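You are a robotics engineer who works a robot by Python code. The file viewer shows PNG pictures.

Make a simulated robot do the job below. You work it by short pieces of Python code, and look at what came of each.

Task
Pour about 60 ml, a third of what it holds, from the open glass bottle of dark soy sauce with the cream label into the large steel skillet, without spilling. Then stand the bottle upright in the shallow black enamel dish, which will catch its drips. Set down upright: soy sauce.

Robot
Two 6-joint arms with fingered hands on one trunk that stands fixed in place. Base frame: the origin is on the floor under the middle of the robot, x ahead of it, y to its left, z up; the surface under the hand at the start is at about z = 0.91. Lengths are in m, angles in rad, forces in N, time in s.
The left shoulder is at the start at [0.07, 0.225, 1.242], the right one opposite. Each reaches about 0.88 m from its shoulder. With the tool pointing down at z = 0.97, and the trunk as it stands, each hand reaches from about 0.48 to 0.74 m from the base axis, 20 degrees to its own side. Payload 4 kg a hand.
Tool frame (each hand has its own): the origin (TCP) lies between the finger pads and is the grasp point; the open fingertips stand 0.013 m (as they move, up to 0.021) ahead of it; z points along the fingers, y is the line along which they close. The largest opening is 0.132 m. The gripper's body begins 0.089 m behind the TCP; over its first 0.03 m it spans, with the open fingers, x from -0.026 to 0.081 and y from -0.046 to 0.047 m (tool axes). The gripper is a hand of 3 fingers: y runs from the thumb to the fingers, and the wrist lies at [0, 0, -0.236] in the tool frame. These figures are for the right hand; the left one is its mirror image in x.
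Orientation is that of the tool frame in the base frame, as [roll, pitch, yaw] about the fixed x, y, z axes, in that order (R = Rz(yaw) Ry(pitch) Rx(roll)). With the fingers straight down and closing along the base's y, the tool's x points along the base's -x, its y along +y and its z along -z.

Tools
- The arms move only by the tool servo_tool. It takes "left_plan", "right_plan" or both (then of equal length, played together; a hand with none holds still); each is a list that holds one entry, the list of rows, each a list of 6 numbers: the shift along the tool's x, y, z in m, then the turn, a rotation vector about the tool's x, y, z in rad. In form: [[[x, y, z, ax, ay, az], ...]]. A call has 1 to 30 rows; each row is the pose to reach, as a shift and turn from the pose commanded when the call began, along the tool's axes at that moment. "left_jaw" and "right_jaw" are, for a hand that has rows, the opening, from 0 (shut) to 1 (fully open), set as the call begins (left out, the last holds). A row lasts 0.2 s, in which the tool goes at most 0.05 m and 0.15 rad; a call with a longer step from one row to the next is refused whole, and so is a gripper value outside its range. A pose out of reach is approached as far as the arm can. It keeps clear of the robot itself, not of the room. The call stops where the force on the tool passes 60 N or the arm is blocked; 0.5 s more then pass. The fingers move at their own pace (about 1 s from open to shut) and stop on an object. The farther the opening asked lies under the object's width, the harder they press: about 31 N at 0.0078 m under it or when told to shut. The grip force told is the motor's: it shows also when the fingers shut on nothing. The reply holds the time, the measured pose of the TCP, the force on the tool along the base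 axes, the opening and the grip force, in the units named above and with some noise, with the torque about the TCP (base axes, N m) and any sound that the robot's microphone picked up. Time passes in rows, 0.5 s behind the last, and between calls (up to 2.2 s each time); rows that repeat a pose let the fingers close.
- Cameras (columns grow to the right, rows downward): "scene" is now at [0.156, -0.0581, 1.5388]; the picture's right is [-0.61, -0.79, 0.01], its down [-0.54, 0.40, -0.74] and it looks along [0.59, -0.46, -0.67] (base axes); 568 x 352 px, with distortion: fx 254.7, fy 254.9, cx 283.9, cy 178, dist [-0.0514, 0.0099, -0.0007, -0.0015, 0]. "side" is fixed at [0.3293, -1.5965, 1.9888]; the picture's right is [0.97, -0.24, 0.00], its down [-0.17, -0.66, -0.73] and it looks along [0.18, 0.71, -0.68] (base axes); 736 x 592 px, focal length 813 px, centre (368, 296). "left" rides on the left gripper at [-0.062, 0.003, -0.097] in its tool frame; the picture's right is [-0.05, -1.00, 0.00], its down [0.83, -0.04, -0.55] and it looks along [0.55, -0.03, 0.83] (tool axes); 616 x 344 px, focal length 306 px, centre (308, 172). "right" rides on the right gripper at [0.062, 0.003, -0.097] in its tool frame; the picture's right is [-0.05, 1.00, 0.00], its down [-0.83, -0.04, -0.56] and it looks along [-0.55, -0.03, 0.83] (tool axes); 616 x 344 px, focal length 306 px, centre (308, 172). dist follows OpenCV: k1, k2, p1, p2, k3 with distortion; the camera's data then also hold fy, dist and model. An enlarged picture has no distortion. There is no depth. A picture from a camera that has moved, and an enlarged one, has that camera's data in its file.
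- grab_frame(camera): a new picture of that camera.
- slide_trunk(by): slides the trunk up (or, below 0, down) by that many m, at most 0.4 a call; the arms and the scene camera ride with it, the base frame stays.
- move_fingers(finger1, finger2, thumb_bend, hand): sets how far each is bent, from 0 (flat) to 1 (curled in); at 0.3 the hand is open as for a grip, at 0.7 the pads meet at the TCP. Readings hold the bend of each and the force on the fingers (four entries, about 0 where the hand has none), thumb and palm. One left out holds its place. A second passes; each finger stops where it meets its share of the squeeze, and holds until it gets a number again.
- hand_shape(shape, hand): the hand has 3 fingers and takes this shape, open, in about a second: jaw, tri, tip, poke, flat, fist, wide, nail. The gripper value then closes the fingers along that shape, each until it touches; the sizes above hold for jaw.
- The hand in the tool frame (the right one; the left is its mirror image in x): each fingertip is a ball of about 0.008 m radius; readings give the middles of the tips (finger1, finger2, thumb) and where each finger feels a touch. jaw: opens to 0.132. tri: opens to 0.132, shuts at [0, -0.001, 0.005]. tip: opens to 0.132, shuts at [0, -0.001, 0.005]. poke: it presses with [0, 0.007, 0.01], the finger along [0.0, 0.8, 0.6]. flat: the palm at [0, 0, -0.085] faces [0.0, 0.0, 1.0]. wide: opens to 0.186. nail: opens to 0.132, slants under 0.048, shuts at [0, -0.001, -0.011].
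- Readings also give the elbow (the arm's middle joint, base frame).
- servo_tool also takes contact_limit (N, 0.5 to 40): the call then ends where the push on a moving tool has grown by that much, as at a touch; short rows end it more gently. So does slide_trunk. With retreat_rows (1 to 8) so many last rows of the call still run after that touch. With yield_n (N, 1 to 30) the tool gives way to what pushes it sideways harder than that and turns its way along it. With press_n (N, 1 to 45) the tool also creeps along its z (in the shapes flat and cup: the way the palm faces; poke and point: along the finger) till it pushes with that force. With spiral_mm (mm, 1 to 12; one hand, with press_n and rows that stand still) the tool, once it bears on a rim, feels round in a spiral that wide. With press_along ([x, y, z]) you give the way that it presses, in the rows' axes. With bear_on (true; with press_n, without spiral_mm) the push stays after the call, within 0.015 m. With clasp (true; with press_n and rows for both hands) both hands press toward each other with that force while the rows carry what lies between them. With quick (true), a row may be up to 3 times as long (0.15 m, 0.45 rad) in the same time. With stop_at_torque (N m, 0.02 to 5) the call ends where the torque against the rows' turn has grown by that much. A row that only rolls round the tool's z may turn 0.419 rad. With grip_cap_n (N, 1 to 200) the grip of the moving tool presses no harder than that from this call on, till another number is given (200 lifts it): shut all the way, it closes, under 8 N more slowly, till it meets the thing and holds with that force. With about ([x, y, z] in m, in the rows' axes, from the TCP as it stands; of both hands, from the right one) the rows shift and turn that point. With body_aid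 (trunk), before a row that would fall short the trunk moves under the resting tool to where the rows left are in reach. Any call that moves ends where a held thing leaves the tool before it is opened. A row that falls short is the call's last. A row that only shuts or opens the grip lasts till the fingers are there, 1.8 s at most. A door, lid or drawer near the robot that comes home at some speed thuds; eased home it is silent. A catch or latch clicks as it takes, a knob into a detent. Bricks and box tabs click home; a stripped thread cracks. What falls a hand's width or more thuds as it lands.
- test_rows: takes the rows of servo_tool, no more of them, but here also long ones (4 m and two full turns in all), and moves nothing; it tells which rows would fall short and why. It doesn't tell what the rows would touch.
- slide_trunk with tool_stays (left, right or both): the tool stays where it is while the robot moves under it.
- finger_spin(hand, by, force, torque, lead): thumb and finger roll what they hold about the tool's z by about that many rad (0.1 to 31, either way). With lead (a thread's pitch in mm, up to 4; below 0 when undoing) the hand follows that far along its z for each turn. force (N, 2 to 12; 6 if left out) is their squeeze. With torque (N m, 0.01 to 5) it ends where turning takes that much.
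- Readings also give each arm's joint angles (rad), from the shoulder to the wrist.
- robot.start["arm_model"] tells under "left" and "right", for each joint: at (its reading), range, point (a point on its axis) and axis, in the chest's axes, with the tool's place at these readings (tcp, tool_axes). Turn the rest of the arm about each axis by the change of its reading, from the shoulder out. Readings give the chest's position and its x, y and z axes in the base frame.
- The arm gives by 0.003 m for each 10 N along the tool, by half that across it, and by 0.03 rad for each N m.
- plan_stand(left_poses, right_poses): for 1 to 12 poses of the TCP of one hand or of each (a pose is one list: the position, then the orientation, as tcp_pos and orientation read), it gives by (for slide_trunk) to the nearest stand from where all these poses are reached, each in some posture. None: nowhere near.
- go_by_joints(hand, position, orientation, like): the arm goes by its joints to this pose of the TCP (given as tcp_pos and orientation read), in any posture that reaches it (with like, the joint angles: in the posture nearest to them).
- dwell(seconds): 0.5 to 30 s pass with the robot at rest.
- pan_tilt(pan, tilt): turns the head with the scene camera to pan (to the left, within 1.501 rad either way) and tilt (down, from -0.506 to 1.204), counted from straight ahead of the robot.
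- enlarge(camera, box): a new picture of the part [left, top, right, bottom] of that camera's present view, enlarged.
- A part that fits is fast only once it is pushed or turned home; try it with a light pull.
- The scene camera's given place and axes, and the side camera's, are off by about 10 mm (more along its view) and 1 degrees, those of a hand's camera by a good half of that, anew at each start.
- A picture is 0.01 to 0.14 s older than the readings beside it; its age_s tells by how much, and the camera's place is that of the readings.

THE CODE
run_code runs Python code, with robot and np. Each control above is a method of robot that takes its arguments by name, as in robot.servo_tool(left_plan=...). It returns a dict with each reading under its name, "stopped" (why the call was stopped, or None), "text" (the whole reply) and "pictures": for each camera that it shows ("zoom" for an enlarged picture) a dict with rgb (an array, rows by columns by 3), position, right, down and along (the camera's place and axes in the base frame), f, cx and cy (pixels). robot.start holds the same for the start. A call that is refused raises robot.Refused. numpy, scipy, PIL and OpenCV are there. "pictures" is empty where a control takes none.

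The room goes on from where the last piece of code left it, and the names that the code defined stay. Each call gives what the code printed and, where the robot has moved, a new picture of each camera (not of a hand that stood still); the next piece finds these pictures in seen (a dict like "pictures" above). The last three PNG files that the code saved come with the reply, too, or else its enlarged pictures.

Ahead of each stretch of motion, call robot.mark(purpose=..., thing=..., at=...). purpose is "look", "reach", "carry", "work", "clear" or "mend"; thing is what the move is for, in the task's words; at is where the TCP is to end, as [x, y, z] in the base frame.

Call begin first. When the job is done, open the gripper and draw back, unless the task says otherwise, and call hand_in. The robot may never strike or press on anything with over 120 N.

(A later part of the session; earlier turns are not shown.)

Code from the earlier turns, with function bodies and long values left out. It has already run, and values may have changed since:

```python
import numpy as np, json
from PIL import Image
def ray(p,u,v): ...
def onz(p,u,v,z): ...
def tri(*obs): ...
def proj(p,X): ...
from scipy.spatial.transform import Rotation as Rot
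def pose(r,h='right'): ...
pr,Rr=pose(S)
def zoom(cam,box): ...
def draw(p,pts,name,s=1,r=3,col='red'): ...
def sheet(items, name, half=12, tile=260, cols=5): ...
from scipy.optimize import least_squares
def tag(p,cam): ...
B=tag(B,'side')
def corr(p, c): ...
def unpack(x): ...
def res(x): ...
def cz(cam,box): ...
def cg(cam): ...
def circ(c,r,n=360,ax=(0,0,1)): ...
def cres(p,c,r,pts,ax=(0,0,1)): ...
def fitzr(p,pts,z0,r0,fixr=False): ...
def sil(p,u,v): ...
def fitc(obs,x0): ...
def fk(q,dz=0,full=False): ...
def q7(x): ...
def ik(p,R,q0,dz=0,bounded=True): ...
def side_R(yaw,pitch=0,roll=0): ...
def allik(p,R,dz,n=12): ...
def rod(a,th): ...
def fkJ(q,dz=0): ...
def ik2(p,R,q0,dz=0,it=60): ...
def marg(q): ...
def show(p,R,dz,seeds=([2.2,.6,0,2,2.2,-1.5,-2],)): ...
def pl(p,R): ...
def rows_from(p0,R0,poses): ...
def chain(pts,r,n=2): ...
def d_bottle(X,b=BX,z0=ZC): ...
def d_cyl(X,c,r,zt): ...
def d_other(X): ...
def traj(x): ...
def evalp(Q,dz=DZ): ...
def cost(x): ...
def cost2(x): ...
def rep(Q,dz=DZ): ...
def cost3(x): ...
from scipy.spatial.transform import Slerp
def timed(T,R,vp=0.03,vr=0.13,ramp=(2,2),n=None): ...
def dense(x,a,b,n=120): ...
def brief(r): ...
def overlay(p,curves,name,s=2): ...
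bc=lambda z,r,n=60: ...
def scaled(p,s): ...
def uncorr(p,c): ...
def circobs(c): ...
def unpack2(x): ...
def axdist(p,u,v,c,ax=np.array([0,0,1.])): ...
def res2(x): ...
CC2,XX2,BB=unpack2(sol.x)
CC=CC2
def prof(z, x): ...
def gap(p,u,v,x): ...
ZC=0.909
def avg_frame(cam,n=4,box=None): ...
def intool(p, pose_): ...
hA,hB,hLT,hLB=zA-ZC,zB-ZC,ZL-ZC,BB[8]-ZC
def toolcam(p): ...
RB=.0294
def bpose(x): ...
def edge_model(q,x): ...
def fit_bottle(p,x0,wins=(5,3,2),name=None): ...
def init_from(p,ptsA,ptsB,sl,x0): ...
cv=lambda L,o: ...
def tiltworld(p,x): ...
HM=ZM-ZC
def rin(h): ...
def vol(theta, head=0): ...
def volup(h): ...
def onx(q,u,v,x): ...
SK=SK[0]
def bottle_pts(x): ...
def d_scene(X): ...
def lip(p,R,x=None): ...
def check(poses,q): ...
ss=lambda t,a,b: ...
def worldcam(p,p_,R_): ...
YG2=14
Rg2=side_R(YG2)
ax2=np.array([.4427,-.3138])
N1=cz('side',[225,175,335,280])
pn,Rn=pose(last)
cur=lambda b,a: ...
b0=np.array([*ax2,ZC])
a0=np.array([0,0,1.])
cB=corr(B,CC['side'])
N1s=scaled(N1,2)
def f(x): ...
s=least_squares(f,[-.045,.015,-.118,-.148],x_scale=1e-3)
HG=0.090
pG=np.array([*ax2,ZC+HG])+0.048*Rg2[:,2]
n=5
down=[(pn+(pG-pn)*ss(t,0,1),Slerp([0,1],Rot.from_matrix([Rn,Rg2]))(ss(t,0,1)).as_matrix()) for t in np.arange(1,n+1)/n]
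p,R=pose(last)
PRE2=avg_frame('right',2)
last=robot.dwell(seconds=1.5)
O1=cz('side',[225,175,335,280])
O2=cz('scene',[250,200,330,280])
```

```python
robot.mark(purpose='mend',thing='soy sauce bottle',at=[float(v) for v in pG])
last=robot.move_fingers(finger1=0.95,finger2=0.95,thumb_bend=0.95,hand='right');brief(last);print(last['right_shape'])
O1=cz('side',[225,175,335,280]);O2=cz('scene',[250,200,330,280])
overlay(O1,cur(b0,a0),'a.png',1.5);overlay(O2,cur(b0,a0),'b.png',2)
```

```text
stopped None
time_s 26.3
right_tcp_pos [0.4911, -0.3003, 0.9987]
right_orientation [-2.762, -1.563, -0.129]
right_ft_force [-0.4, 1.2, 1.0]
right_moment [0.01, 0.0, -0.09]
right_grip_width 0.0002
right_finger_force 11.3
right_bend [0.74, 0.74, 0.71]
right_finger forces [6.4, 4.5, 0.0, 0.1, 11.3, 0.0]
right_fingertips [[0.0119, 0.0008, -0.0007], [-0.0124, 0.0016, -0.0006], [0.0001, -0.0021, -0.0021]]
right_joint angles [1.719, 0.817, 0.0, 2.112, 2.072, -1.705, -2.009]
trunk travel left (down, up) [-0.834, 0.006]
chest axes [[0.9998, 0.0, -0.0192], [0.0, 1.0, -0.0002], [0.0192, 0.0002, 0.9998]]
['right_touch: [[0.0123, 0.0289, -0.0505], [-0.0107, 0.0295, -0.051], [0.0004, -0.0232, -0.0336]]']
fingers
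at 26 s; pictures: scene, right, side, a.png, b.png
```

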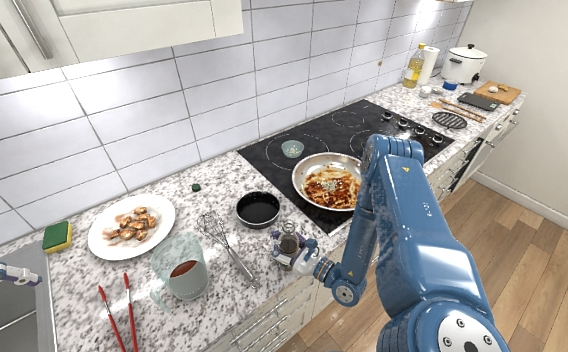

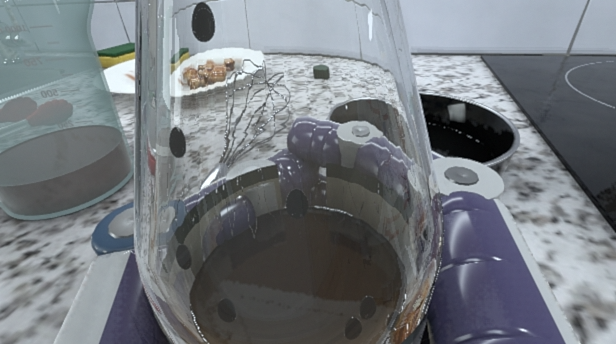

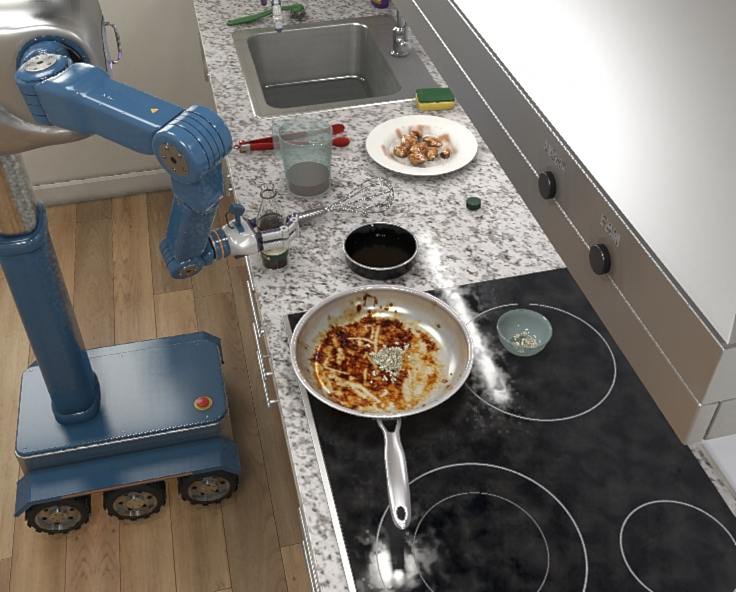

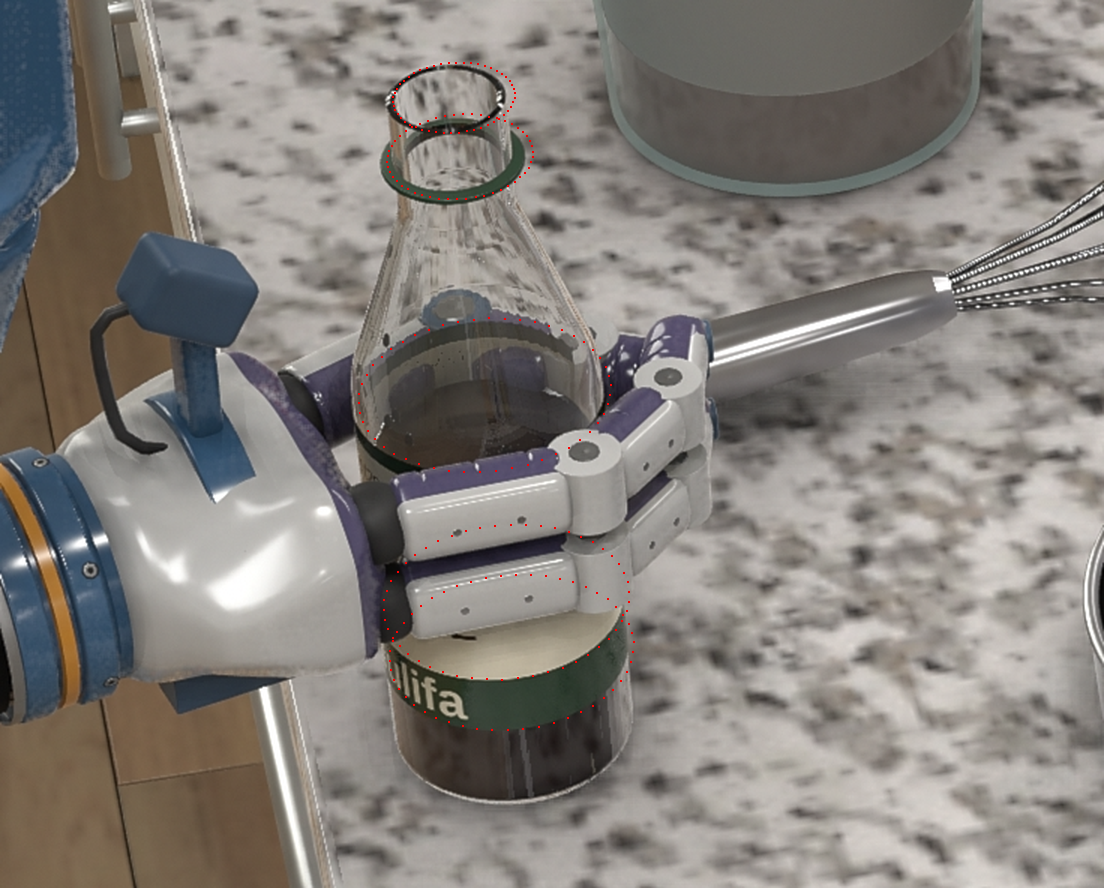

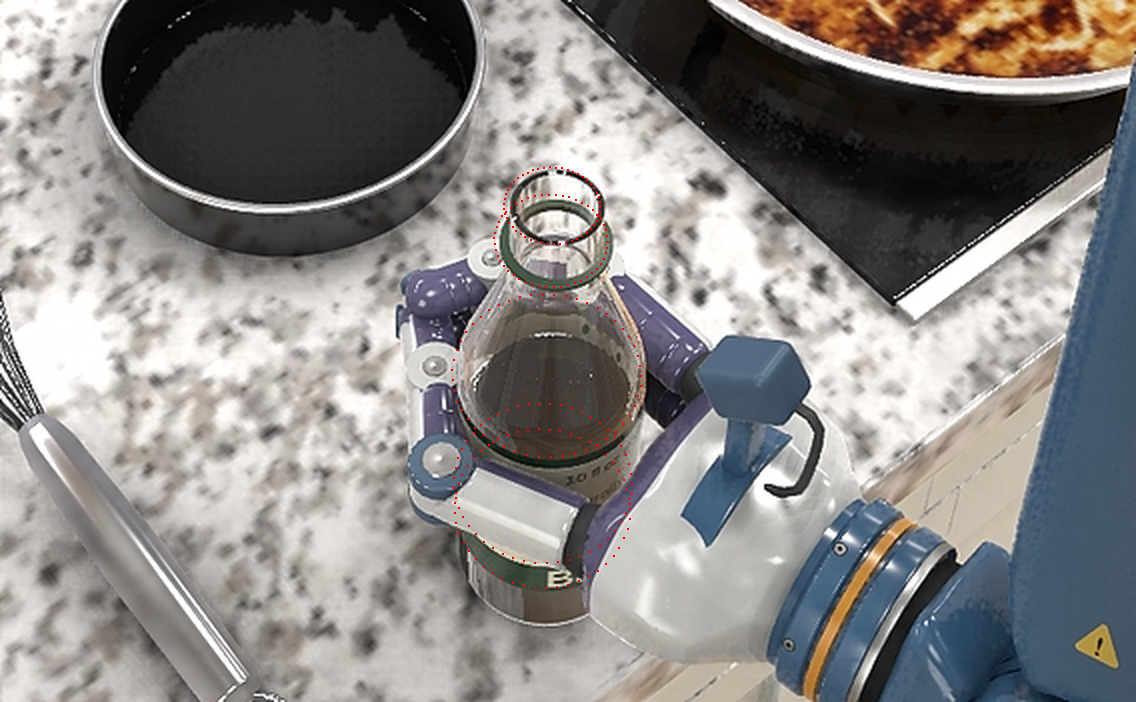

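```python
last=robot.dwell(seconds=1.0);brief(last);print(last['right_mean force'])
```

```text
stopped None
time_s 27.3
right_tcp_pos [0.4911, -0.3003, 0.9988]
right_orientation [-2.714, -1.564, -0.177]
right_ft_force [0.6, 1.3, 0.1]
right_moment [0.04, 0.04, -0.06]
right_grip_width 0.0002
right_finger_force 10.3
right_bend [0.74, 0.74, 0.71]
right_finger forces [6.5, 3.7, 0.0, 0.1, 10.8, 0.0]
right_fingertips [[0.0119, 0.0008, -0.0007], [-0.0124, 0.0016, -0.0006], [0.0001, -0.0021, -0.0021]]
right_joint angles [1.719, 0.817, 0.0, 2.112, 2.072, -1.705, -2.009]
trunk travel left (down, up) [-0.834, 0.006]
chest axes [[0.9998, 0.0, -0.0192], [0.0, 1.0, -0.0002], [0.0192, 0.0002, 0.9998]]
['right_touch: [[0.0126, 0.0291, -0.051], [-0.0111, 0.0281, -0.0506], [0.0001, -0.0234, -0.0334]]']
[0.64, 0.88, 0.03]
at 27 s; pictures: scene, side
```

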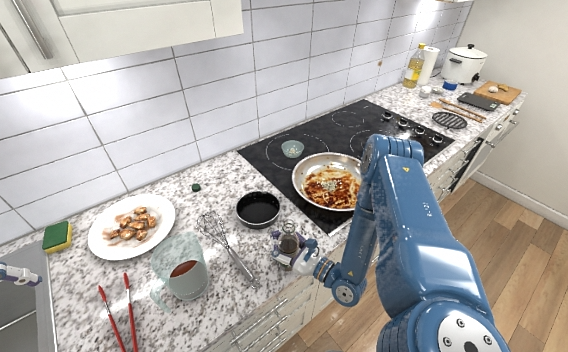

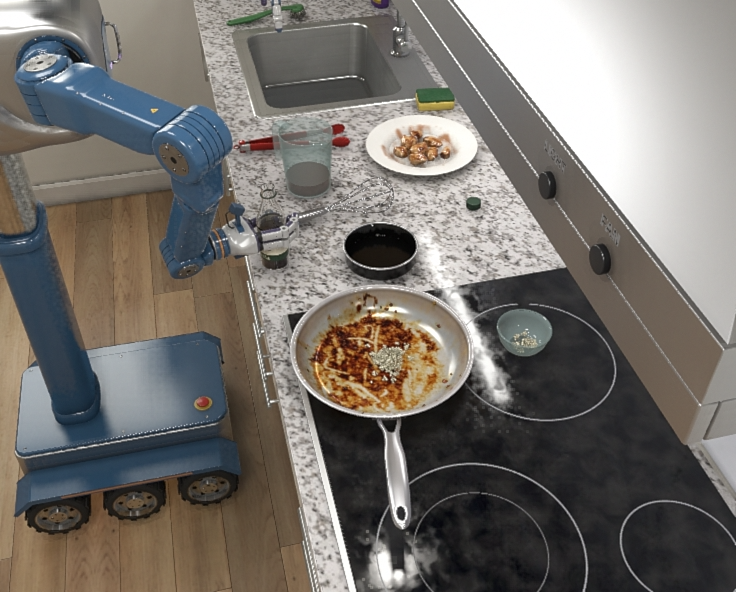

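```python
robot.mark(purpose='mend',thing='soy sauce bottle',at=[float(v) for v in pose(last)[0]+0.005*Rg2[:,2]])
last=robot.servo_tool(right_plan=[[[0,0,0,0,0,0],[0,0,.0005,0,0,0],[0,0,.002,0,0,0],[0,0,.004,0,0,0],[0,0,.005,0,0,0]]],right_jaw=0.15);brief(last)
last=robot.servo_tool(right_plan=[[[0,0,0,0,0,0]]],right_jaw=0.0);brief(last)
O1=cz('side',[225,175,335,280]);O2=cz('scene',[250,200,330,280])
overlay(O1,cur(b0,a0),'a.png',1.5);overlay(O2,cur(b0,a0),'b.png',2)
```

```text
stopped None
time_s 29.4
right_tcp_pos [0.4936, -0.3009, 1.0004]
right_orientation [-2.785, -1.565, -0.105]
right_ft_force [-0.8, -0.7, 0.5]
right_moment [0.0, 0.04, -0.02]
right_grip_width 0.0175
right_finger_force 0.0
right_bend [0.71, 0.72, 0.66]
right_finger forces [0.0, 0.0, 0.0, 0.1, 0.3, 0.0]
right_fingertips [[0.0121, 0.0079, 0.0007], [-0.0117, 0.007, 0.001], [0.0002, -0.0081, -0.0015]]
right_joint angles [1.721, 0.803, 0.0, 2.107, 2.082, -1.705, -2.0]
trunk travel left (down, up) [-0.834, 0.006]
chest axes [[0.9998, 0.0, -0.019], [0.0, 1.0, 0.0], [0.019, 0.0, 0.9998]]
['right_touch: [-, -, [-0.0001, -0.0257, -0.0674]]']
stopped None
time_s 30.3
right_tcp_pos [0.494, -0.3011, 1.0004]
right_orientation [-2.737, -1.566, -0.151]
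right_ft_force [-0.4, 0.2, 0.2]
right_moment [-0.01, 0.01, -0.06]
right_grip_width 0.0064
right_finger_force 31.2
right_bend [0.71, 0.71, 0.68]
right_finger forces [2.9, 2.4, 0.1, 0.0, 5.7, 0.0]
right_fingertips [[0.012, 0.0072, 0.0045], [-0.0127, 0.0066, 0.0035], [-0.0002, -0.0089, 0.0022]]
right_joint angles [1.721, 0.805, 0.0, 2.105, 2.082, -1.703, -2.0]
trunk travel left (down, up) [-0.834, 0.006]
chest axes [[0.9998, 0.0, -0.0191], [0.0, 1.0, 0.0003], [0.0191, -0.0003, 0.9998]]
['right_touch: [[0.012, 0.0284, -0.0563], [-0.011, 0.0283, -0.0543], [0.0, -0.0285, -0.0605]]']
at 30 s; pictures: scene, right, side, a.png, b.png
```

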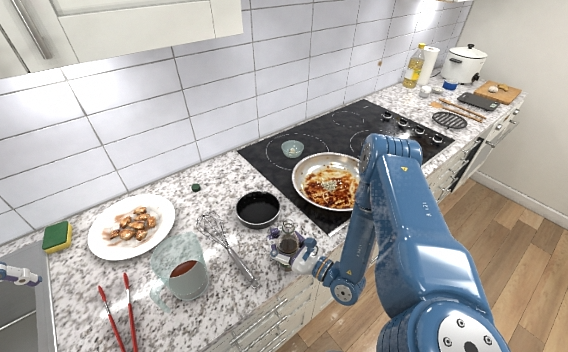

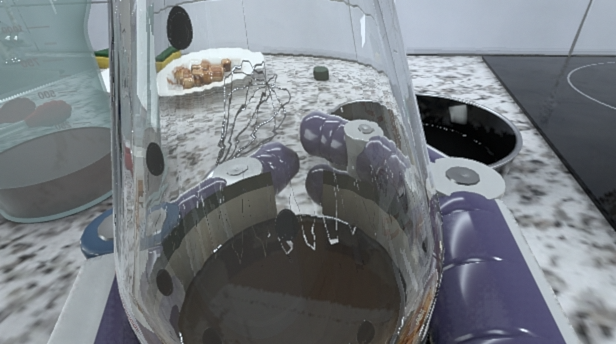

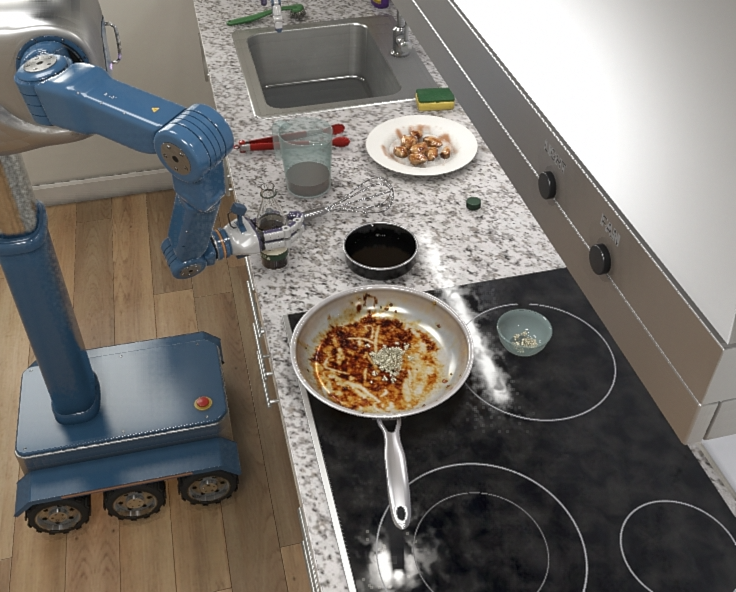

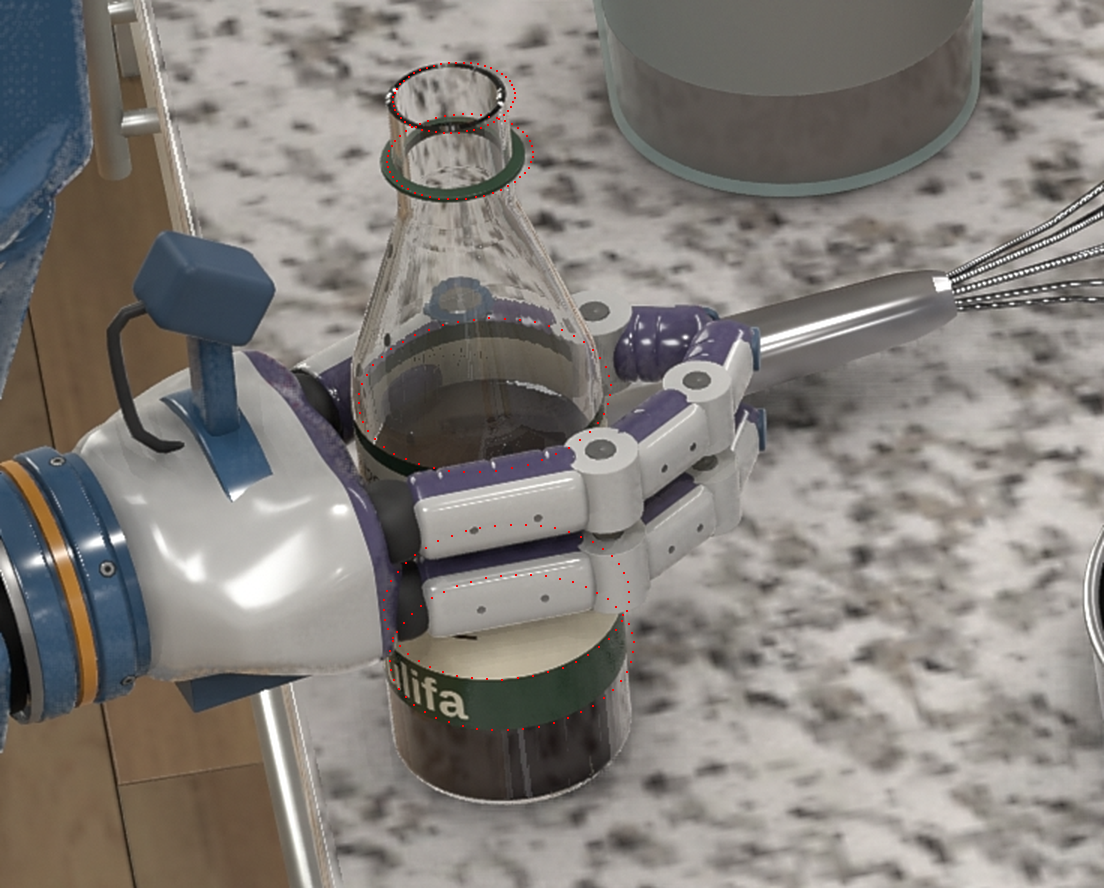

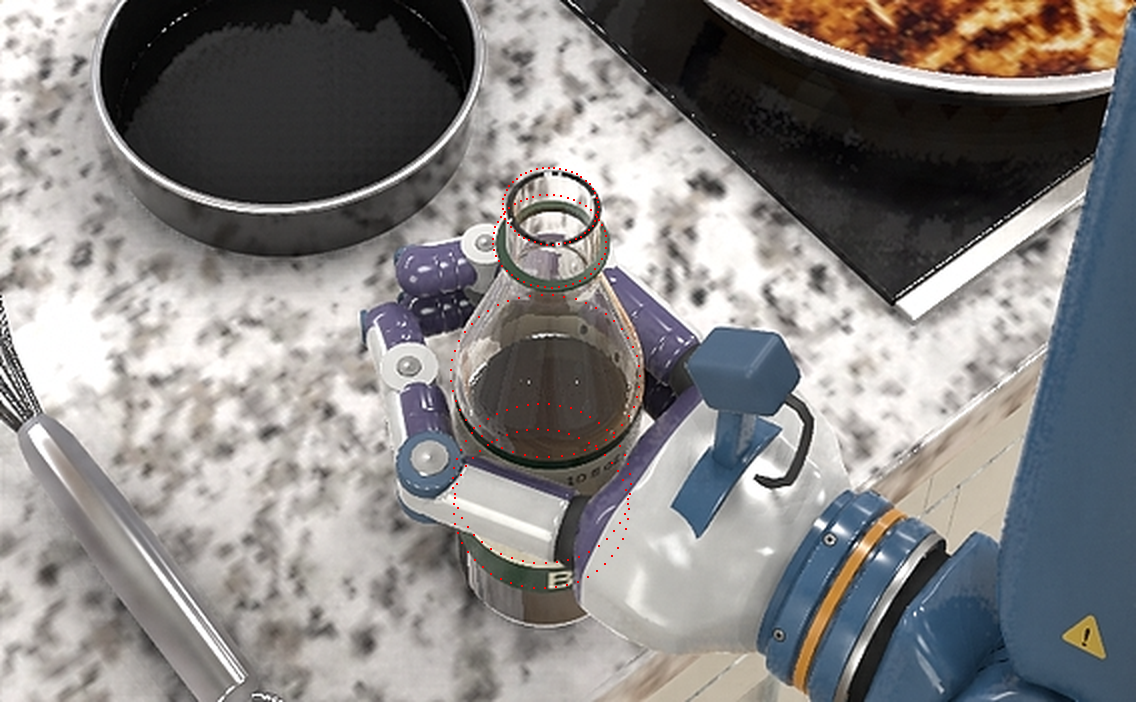

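```python
last=robot.dwell(seconds=1.0);brief(last);print(last['right_mean force'])
```

```text
stopped None
time_s 31.3
right_tcp_pos [0.4939, -0.301, 1.0004]
right_orientation [-2.763, -1.566, -0.123]
right_ft_force [0.5, -1.0, 0.0]
right_moment [0.0, 0.04, 0.05]
right_grip_width 0.0059
right_finger_force 31.4
right_bend [0.73, 0.73, 0.71]
right_finger forces [11.5, 11.7, 0.0, 0.1, 22.6, 0.1]
right_fingertips [[0.012, 0.002, 0.0009], [-0.0118, 0.0023, 0.001], [-0.0001, -0.0018, -0.0013]]
right_joint angles [1.721, 0.805, 0.0, 2.105, 2.082, -1.705, -2.0]
trunk travel left (down, up) [-0.834, 0.006]
chest axes [[0.9998, 0.0, -0.0191], [0.0, 1.0, 0.0001], [0.0191, -0.0001, 0.9998]]
['right_touch: [[0.0119, 0.028, -0.0543], [-0.012, 0.0283, -0.054], [0.0002, -0.0293, -0.0575]]']
[-0.11, -0.44, 0.43]
at 31 s; pictures: scene, side
```

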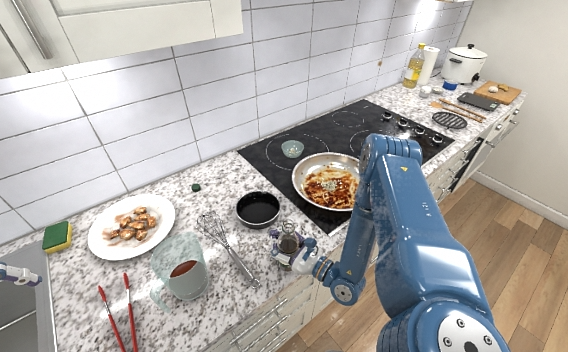

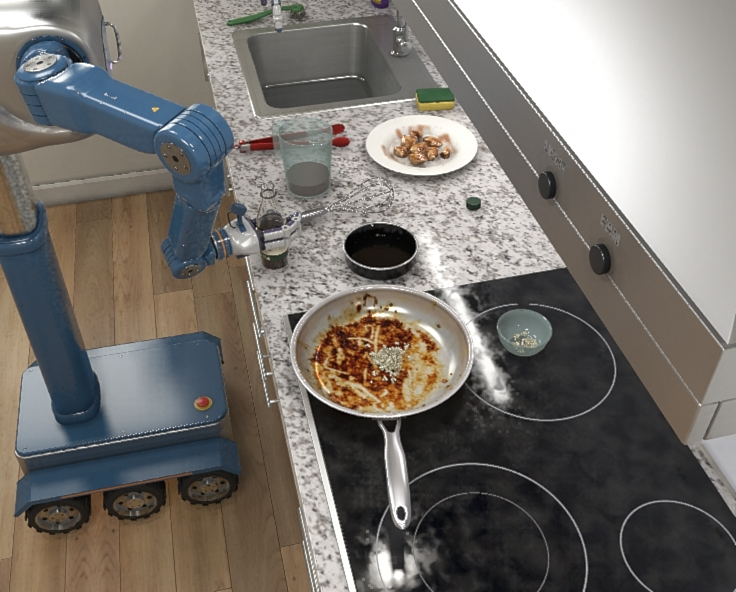

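```python
REF=avg_frame('right',3);REFpose=pose(last);REFs=cz('side',[225,175,335,280]);REFc=cz('scene',[262,212,312,272])
robot.mark(purpose='carry',thing='soy sauce bottle to the skillet',at=[float(v) for v in REFpose[0]+[0,0,.008]])
last=robot.servo_tool(right_plan=[[[.002,0,0,0,0,0],[.006,0,.001,0,0,0],[.008,0,.002,0,0,0]]]);brief(last)
last=robot.dwell(seconds=2.0);brief(last);print(last['right_mean force']);W0=last['right_mean force']
LF=avg_frame('right',3)
Image.fromarray(np.vstack([REF['rgb'],LF['rgb']])).resize((1232,1376),Image.LANCZOS).save('a.png')
Image.fromarray(REFc['rgb']).resize((1136,702),Image.LANCZOS).save('b.png')
```

```text
stopped None
time_s 32.2
right_tcp_pos [0.4964, -0.2997, 1.0068]
right_orientation [-1.869, -1.568, -1.02]
right_ft_force [-1.1, 0.1, -4.3]
right_moment [0.02, -0.21, 0.0]
right_grip_width 0.0062
right_finger_force 30.9
right_bend [0.73, 0.73, 0.71]
right_finger forces [11.4, 11.5, 0.0, 0.0, 23.1, 0.0]
right_fingertips [[0.012, 0.002, 0.0009], [-0.0118, 0.0023, 0.001], [-0.0001, -0.0018, -0.0013]]
right_joint angles [1.749, 0.824, 0.0, 2.121, 2.072, -1.684, -2.011]
trunk travel left (down, up) [-0.834, 0.006]
chest axes [[0.9998, 0.0, -0.0194], [0.0, 1.0, 0.0002], [0.0194, -0.0002, 0.9998]]
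['right_touch: [[0.013, 0.0282, -0.053], [-0.0129, 0.0285, -0.0541], [0.0008, -0.0292, -0.0571]]']
stopped None
time_s 34.2
right_tcp_pos [0.4966, -0.3, 1.0068]
right_orientation [1.847, -1.571, 1.547]
right_ft_force [-0.8, 0.3, -3.9]
right_moment [0.07, -0.2, 0.0]
right_grip_width 0.0058
right_finger_force 31.5
right_bend [0.73, 0.73, 0.71]
right_finger forces [10.7, 12.3, 0.1, 0.0, 23.2, 0.0]
right_fingertips [[0.012, 0.002, 0.0009], [-0.0118, 0.0023, 0.001], [-0.0001, -0.0023, -0.0005]]
right_joint angles [1.749, 0.824, 0.0, 2.119, 2.072, -1.686, -2.011]
trunk travel left (down, up) [-0.834, 0.006]
chest axes [[0.9998, 0.0, -0.0195], [0.0, 1.0, 0.0003], [0.0195, -0.0003, 0.9998]]
['right_touch: [[0.0117, 0.0279, -0.0536], [-0.0118, 0.0275, -0.0533], [0.0003, -0.0284, -0.0573]]']
[-0.18, 0.06, -4.35]
at 34 s; pictures: scene, right, side, a.png, b.png
```

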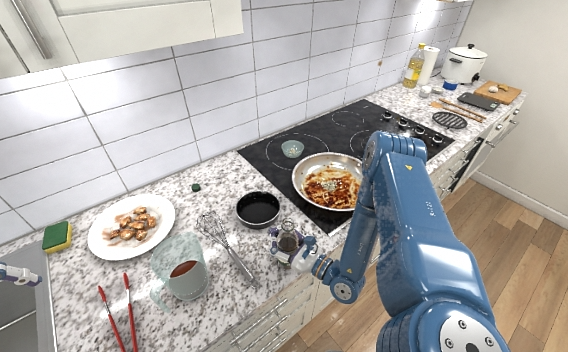

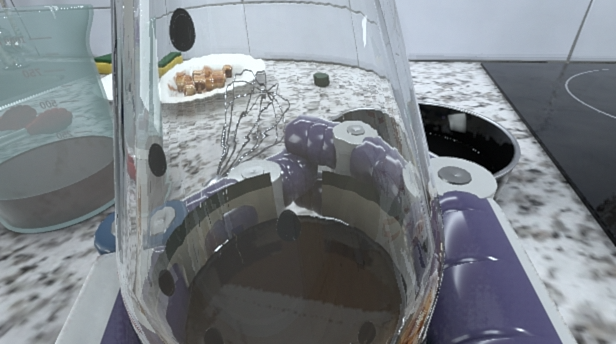

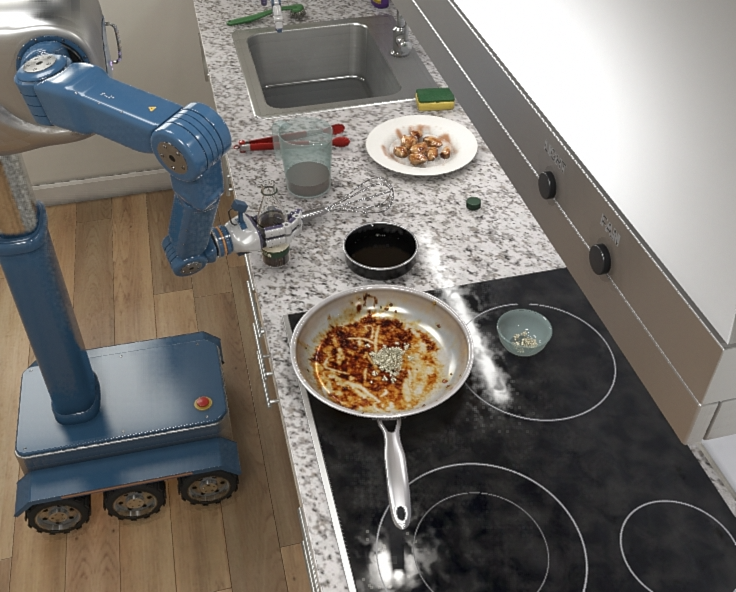

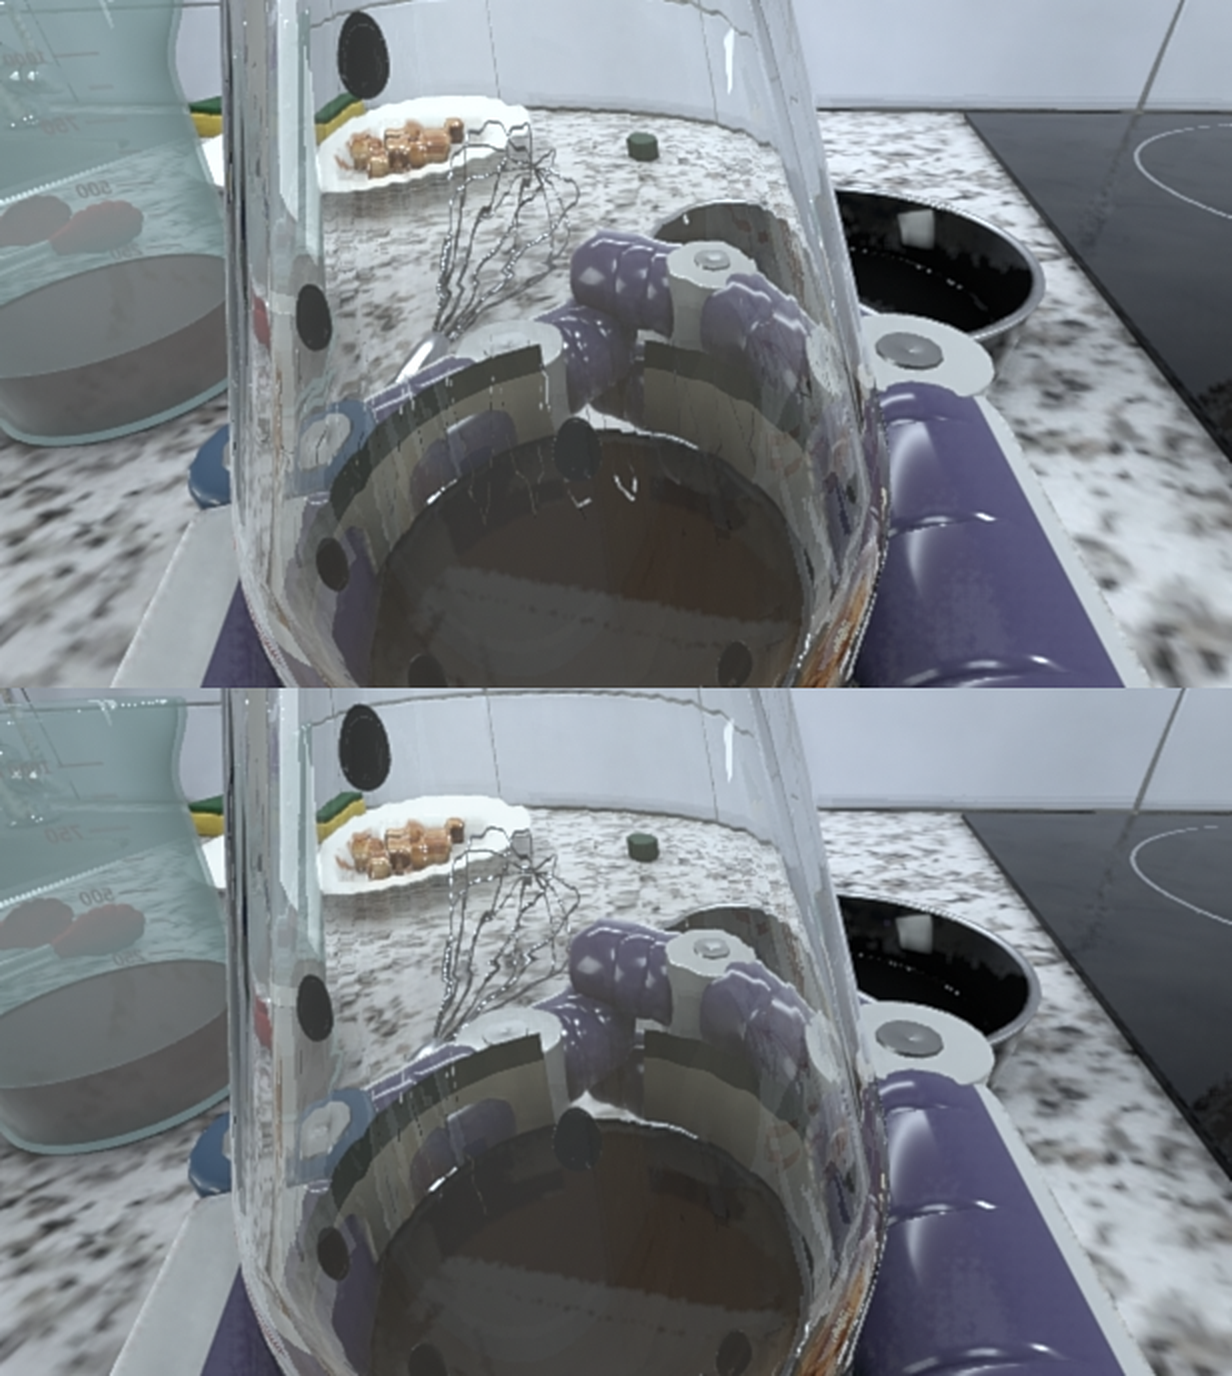

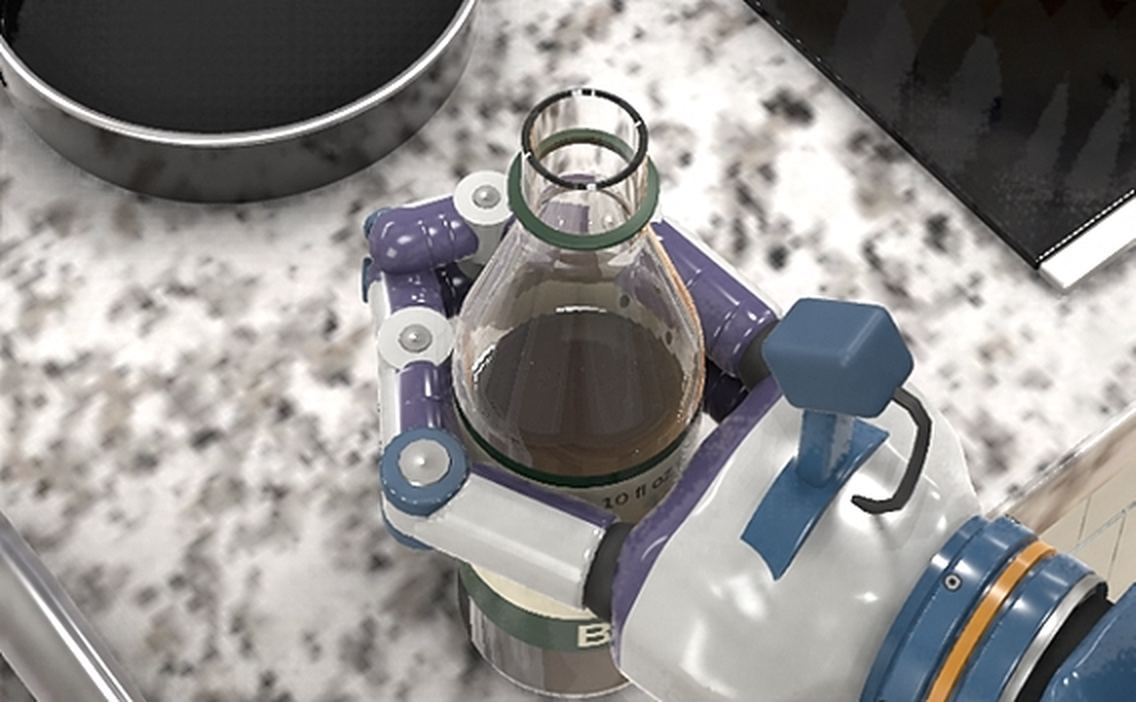

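```python
HG=0.0912;XB=np.array([0,-.0005,-.056,0,0.])
HG2=np.array(chain([(.012,.033,-.088),(.012,.038,-.043),(.012,.018,-.016),(.012,.002,.001)],.012)+chain([(-.012,.033,-.088),(-.012,.038,-.043),(-.012,.018,-.016),(-.012,.002,.001)],.012)+chain([(0,-.033,-.088),(0,-.04,-.045),(0,-.018,-.018),(0,-.002,0)],.013)
 +[[0,.018,-.112,.03],[0,-.018,-.112,.03],[0,0,-.14,.034],[.066,0,-.103,.022],[0,0,-.18,.036],[-.037,0,-.107,.01],[-.037,0,-.13,.01],[0,0,-.236,.06]])
YP=-8;dP=side_R(YP)[:,1]
GP=np.array([SK[0],SK[1],1.032])-0.123*dP
p0,R0=pose(last);n=29;carry=[];gT=np.array([0,-.0005,-.056]);G0=p0+R0@gT
Rerr=Rot.from_matrix(R0@side_R(YG2).T).as_rotvec()
for t in np.arange(1,n+1)/n:
    G=np.array([G0[0]+(GP[0]-G0[0])*ss(t,.0,.62),G0[1]+(GP[1]-G0[1])*ss(t,.06,.74),G0[2]+(1.068-G0[2])*ss(t,-.02,.42)+(GP[2]-1.068)*ss(t,.6,1)])
    R=Rot.from_rotvec(Rerr*(1-ss(t,.0,.4))).as_matrix()@side_R(YG2+(YP-YG2)*ss(t,.02,.55),0,77*ss(t,.3,1.0))
    carry.append((G-R@gT,R))
check(carry,np.array(last['right_joint angles']))
rows=rows_from(p0,R0,carry);tr=robot.test_rows(right_plan=[rows]);print(tr['text'])
```

```text
0 [ 0.498 -0.3    1.009] tilt 0.0 lip [-0.139  0.325  1.107] hand [0.156 0.089 0.054] bot [0.175 0.109 0.009] [ 1.77  0.84  2.13  2.06 -1.66 -2.02] s 0.056 e 1e-07
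1 [ 0.502 -0.301  1.013] tilt 0.0 lip [-0.135  0.325  1.111] hand [0.155 0.088 0.057] bot [0.174 0.105 0.013] [ 1.79  0.84  2.14  2.08 -1.65 -2.02] s 0.056 e 8e-08
2 [ 0.509 -0.304  1.019] tilt 0.0 lip [-0.128  0.322  1.116] hand [0.152 0.086 0.063] bot [0.169 0.098 0.018] [ 1.82  0.85  2.14  2.1  -1.64 -2.02] s 0.055 e 2e-07
3 [ 0.517 -0.311  1.025] tilt 0.0 lip [-0.12   0.317  1.122] hand [0.146 0.083 0.069] bot [0.161 0.089 0.025] [ 1.85  0.86  2.15  2.12 -1.61 -2.02] s 0.054 e 3e-07
4 [ 0.527 -0.32   1.032] tilt 0.0 lip [-0.11   0.309  1.129] hand [0.138 0.08  0.076] bot [0.151 0.078 0.031] [ 1.89  0.88  2.14  2.15 -1.58 -2.01] s 0.053 e 7e-07
5 [ 0.539 -0.332  1.039] tilt 0.0 lip [-0.099  0.299  1.137] hand [0.129 0.079 0.083] bot [0.138 0.066 0.039] [ 1.93  0.9   2.14  2.18 -1.54 -2.01] s 0.053 e 1e-06
6 [ 0.551 -0.346  1.046] tilt 0.0 lip [-0.087  0.287  1.144] hand [0.119 0.081 0.09 ] bot [0.123 0.055 0.046] [ 1.98  0.92  2.12  2.22 -1.5  -2.  ] s 0.053 e 2e-06
7 [ 0.564 -0.362  1.053] tilt 0.0 lip [-0.075  0.274  1.15 ] hand [0.11  0.085 0.097] bot [0.106 0.044 0.052] [ 2.01  0.94  2.1   2.25 -1.46 -1.99] s 0.053 e 3e-06
8 [ 0.577 -0.378  1.058] tilt 0.1 lip [-0.061  0.259  1.156] hand [0.101 0.09  0.101] bot [0.089 0.038 0.058] [ 2.05  0.95  2.07  2.29 -1.42 -1.97] s 0.055 e 4e-06
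9 [ 0.59  -0.396  1.063] tilt 0.9 lip [-0.048  0.242  1.161] hand [0.093 0.095 0.101] bot [0.073 0.035 0.063] [ 2.07  0.95  2.04  2.33 -1.39 -1.94] s 0.057 e 3e-06
10 [ 0.602 -0.414  1.067] tilt 2.7 lip [-0.036  0.223  1.164] hand [0.086 0.098 0.101] bot [0.058 0.035 0.065] [ 2.08  0.94  1.99  2.37 -1.36 -1.88] s 0.061 e 2e-06
11 [ 0.614 -0.432  1.068] tilt 5.4 lip [-0.025  0.202  1.164] hand [0.079 0.1   0.1  ] bot [0.045 0.036 0.065] [ 2.08  0.93  1.94  2.4  -1.34 -1.8 ] s 0.065 e 8e-07
12 [ 0.625 -0.45   1.068] tilt 8.9 lip [-0.015  0.18   1.163] hand [0.074 0.102 0.099] bot [0.034 0.037 0.064] [ 2.08  0.92  1.89  2.42 -1.32 -1.7 ] s 0.070 e 6e-07
13 [ 0.635 -0.467  1.068] tilt 13.0 lip [-0.007  0.158  1.161] hand [0.071 0.105 0.099] bot [0.025 0.04  0.064] [ 2.07  0.91  1.83  2.44 -1.29 -1.6 ] s 0.074 e 5e-07
14 [ 0.643 -0.482  1.068] tilt 17.6 lip [0.    0.136 1.158] hand [0.068 0.108 0.099] bot [0.018 0.043 0.063] [ 2.06  0.91  1.78  2.44 -1.26 -1.48] s 0.077 e 7e-07
15 [ 0.649 -0.496  1.068] tilt 22.7 lip [0.005 0.114 1.154] hand [0.064 0.111 0.099] bot [0.014 0.048 0.064] [ 2.05  0.91  1.73  2.43 -1.23 -1.36] s 0.080 e 1e-06
16 [ 0.653 -0.509  1.068] tilt 28.1 lip [0.008 0.094 1.149] hand [0.062 0.114 0.099] bot [0.012 0.054 0.065] [ 2.05  0.92  1.69  2.41 -1.21 -1.24] s 0.081 e 1e-06
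17 [ 0.654 -0.519  1.067] tilt 33.7 lip [0.008 0.076 1.143] hand [0.06  0.119 0.098] bot [0.013 0.06  0.067] [ 2.04  0.94  1.66  2.39 -1.19 -1.12] s 0.081 e 7e-07
18 [ 0.654 -0.527  1.066] tilt 39.4 lip [0.007 0.061 1.134] hand [0.056 0.122 0.097] bot [0.015 0.063 0.068] [ 2.03  0.95  1.64  2.37 -1.18 -1.  ] s 0.080 e 3e-07
19 [ 0.654 -0.533  1.063] tilt 45.0 lip [0.006 0.049 1.124] hand [0.051 0.123 0.094] bot [0.017 0.064 0.069] [ 2.02  0.95  1.61  2.36 -1.18 -0.88] s 0.081 e 1e-07
20 [ 0.654 -0.536  1.059] tilt 50.5 lip [0.006 0.04  1.113] hand [0.046 0.123 0.09 ] bot [0.021 0.063 0.07 ] [ 2.    0.94  1.6   2.36 -1.18 -0.77] s 0.082 e 6e-08
21 [ 0.654 -0.536  1.055] tilt 55.8 lip [0.005 0.035 1.101] hand [0.04  0.12  0.086] bot [0.026 0.059 0.071] [ 1.98  0.93  1.59  2.37 -1.2  -0.66] s 0.083 e 3e-08
22 [ 0.654 -0.536  1.05 ] tilt 60.8 lip [0.004 0.032 1.088] hand [0.035 0.118 0.081] bot [0.028 0.055 0.072] [ 1.96  0.91  1.58  2.38 -1.21 -0.57] s 0.084 e 3e-08
23 [ 0.654 -0.536  1.046] tilt 65.3 lip [0.004 0.029 1.077] hand [0.029 0.114 0.077] bot [0.03  0.052 0.073] [ 1.94  0.9   1.56  2.39 -1.22 -0.48] s 0.086 e 2e-08
24 [ 0.655 -0.536  1.041] tilt 69.2 lip [0.004 0.027 1.066] hand [0.025 0.11  0.072] bot [0.03  0.05  0.073] [ 1.92  0.89  1.55  2.4  -1.23 -0.4 ] s 0.087 e 2e-08
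25 [ 0.655 -0.536  1.038] tilt 72.5 lip [0.004 0.026 1.056] hand [0.021 0.106 0.069] bot [0.03  0.048 0.074] [ 1.9   0.88  1.54  2.4  -1.24 -0.33] s 0.088 e 1e-08
26 [ 0.655 -0.536  1.034] tilt 74.9 lip [0.004 0.025 1.049] hand [0.018 0.103 0.065] bot [0.029 0.047 0.074] [ 1.88  0.87  1.53  2.41 -1.25 -0.28] s 0.089 e 8e-09
27 [ 0.655 -0.536  1.032] tilt 76.5 lip [0.004 0.025 1.044] hand [0.016 0.101 0.063] bot [0.028 0.047 0.074] [ 1.87  0.86  1.53  2.41 -1.26 -0.25] s 0.090 e 3e-09
28 [ 0.655 -0.536  1.032] tilt 77.0 lip [0.004 0.025 1.043] hand [0.015 0.1   0.063] bot [0.028 0.046 0.074] [ 1.87  0.86  1.53  2.42 -1.26 -0.24] s 0.090 e 3e-06
every row is in reach
right fingertips at the last pose, as now bent (base frame): [[0.653, -0.548, 1.032], [0.656, -0.525, 1.026], [0.653, -0.535, 1.033]]
at 34 s; pictures: scene, side
```

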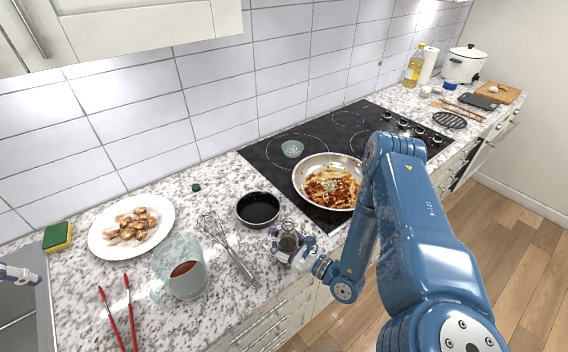

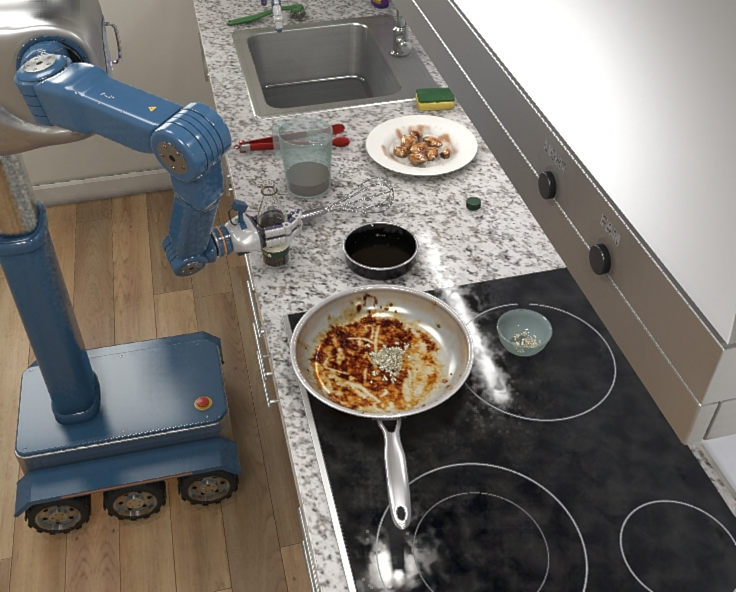

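```python
carry=[(p+[0,0,.008*ss((k+1)/n,.1,.45)*(1-ss((k+1)/n,.62,1))],R) for k,(p,R) in enumerate(carry)];pP=carry[-1][0].copy()
rows=rows_from(p0,R0,carry)
assert 'every row is in reach' in robot.test_rows(right_plan=[rows])['text']
robot.mark(purpose='carry',thing='soy sauce bottle to the skillet',at=[float(v) for v in pP])
last=robot.servo_tool(right_plan=[rows]);brief(last)
p,R=pose(last);print(p-pP,lip(p,R))
```

```text
stopped None
time_s 40.9
right_tcp_pos [0.6532, -0.536, 1.0311]
right_orientation [-1.574, -0.229, -1.705]
right_ft_force [0.5, 0.6, -3.8]
right_moment [-0.11, -0.16, -0.03]
right_grip_width 0.0059
right_finger_force 30.8
right_bend [0.73, 0.73, 0.71]
right_finger forces [11.4, 13.5, 0.1, 0.0, 21.8, 0.0]
right_fingertips [[0.012, 0.002, 0.0009], [-0.0118, 0.0023, 0.001], [0.0005, -0.0013, -0.0021]]
right_joint angles [1.864, 0.86, 0.0, 1.525, 2.414, -1.262, -0.237]
trunk travel left (down, up) [-0.834, 0.006]
chest axes [[0.9998, 0.0, -0.0197], [0.0, 1.0, 0.0005], [0.0197, -0.0005, 0.9998]]
['right_touch: [[0.0111, 0.0284, -0.0535], [-0.0116, 0.0297, -0.0533], [0.0, -0.0295, -0.0558]]']
[-0.0013  0.0002 -0.0004] (array([ 0.5846, -0.6252,  1.0426]), np.float64(76.87926649150415))
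at 41 s; pictures: scene, right, side
```

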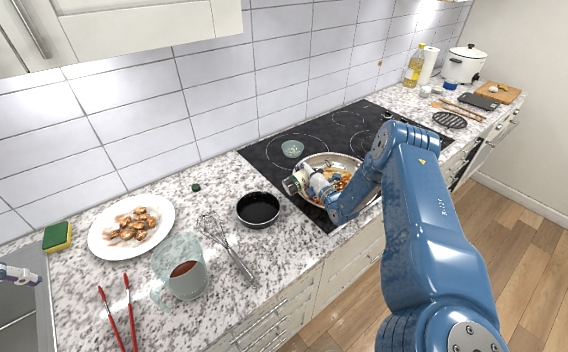

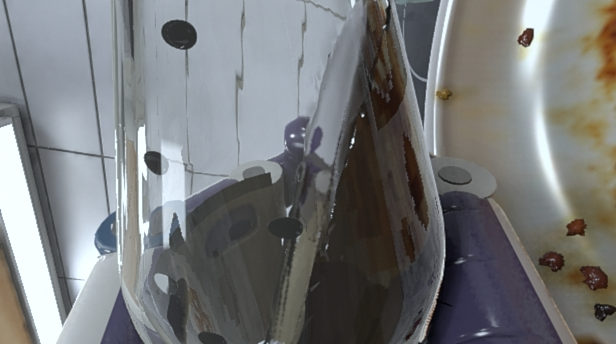

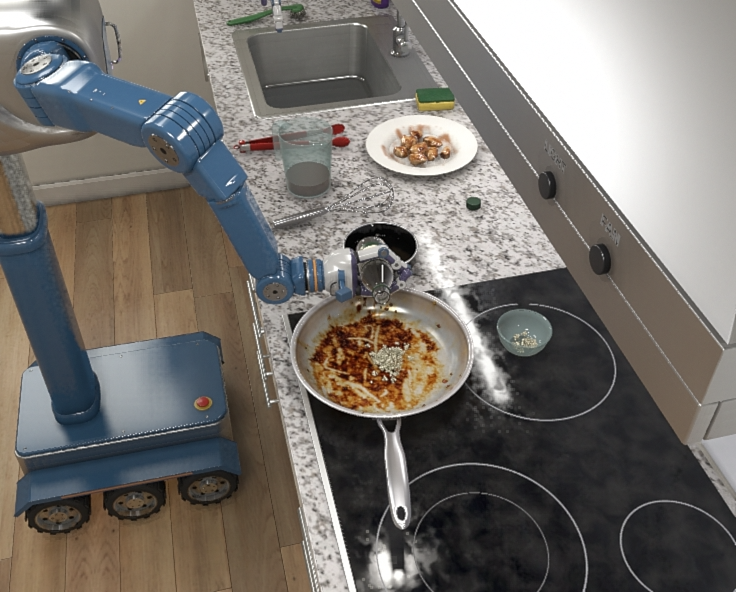

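```python
last=robot.dwell(seconds=3.0);brief(last);print(last['right_mean force']);W1=last['right_mean force']
def shots():
    return avg_frame('right',3),cz('side',[340,225,425,320]),cz('scene',[275,155,335,210])
T77=shots();T77pose=pose(last)
def bcurves(p,R,x):
    b,a=bpose(x);b=p+R@b;a=R@a
    return [(circ(b+h*a,r,50,a),'red') for h,r in[(HM,.0137),(BB[4]-ZC,.0165),(hB,RB),(hLB,RB),(hLT,RB),(0.001,.0282)]]
overlay(T77[1],bcurves(*T77pose,XB),'b.png',2);overlay(T77[2],bcurves(*T77pose,XB),'c.png',2.5)
Image.fromarray(T77[0]['rgb']).resize((1232,688),Image.LANCZOS).save('a.png')
```

```text
stopped None
time_s 44.9
right_tcp_pos [0.6533, -0.5356, 1.0322]
right_orientation [-1.573, -0.228, -1.707]
right_ft_force [0.1, -0.3, -3.7]
right_moment [-0.13, -0.25, -0.04]
right_grip_width 0.0059
right_finger_force 30.9
right_bend [0.73, 0.73, 0.71]
right_finger forces [11.5, 13.6, 0.0, 0.1, 21.9, 0.0]
right_fingertips [[0.012, 0.002, 0.0009], [-0.0118, 0.0023, 0.001], [0.0005, -0.0013, -0.0021]]
right_joint angles [1.864, 0.86, 0.0, 1.524, 2.412, -1.262, -0.236]
trunk travel left (down, up) [-0.834, 0.006]
chest axes [[0.9998, 0.0, -0.0197], [0.0, 1.0, 0.0005], [0.0197, -0.0005, 0.9998]]
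['right_touch: [[0.011, 0.0274, -0.0535], [-0.0123, 0.0289, -0.0537], [-0.0006, -0.0298, -0.0553]]']
[0.0, -0.01, -4.39]
at 45 s; pictures: scene, side, b.png, c.png, a.png
```

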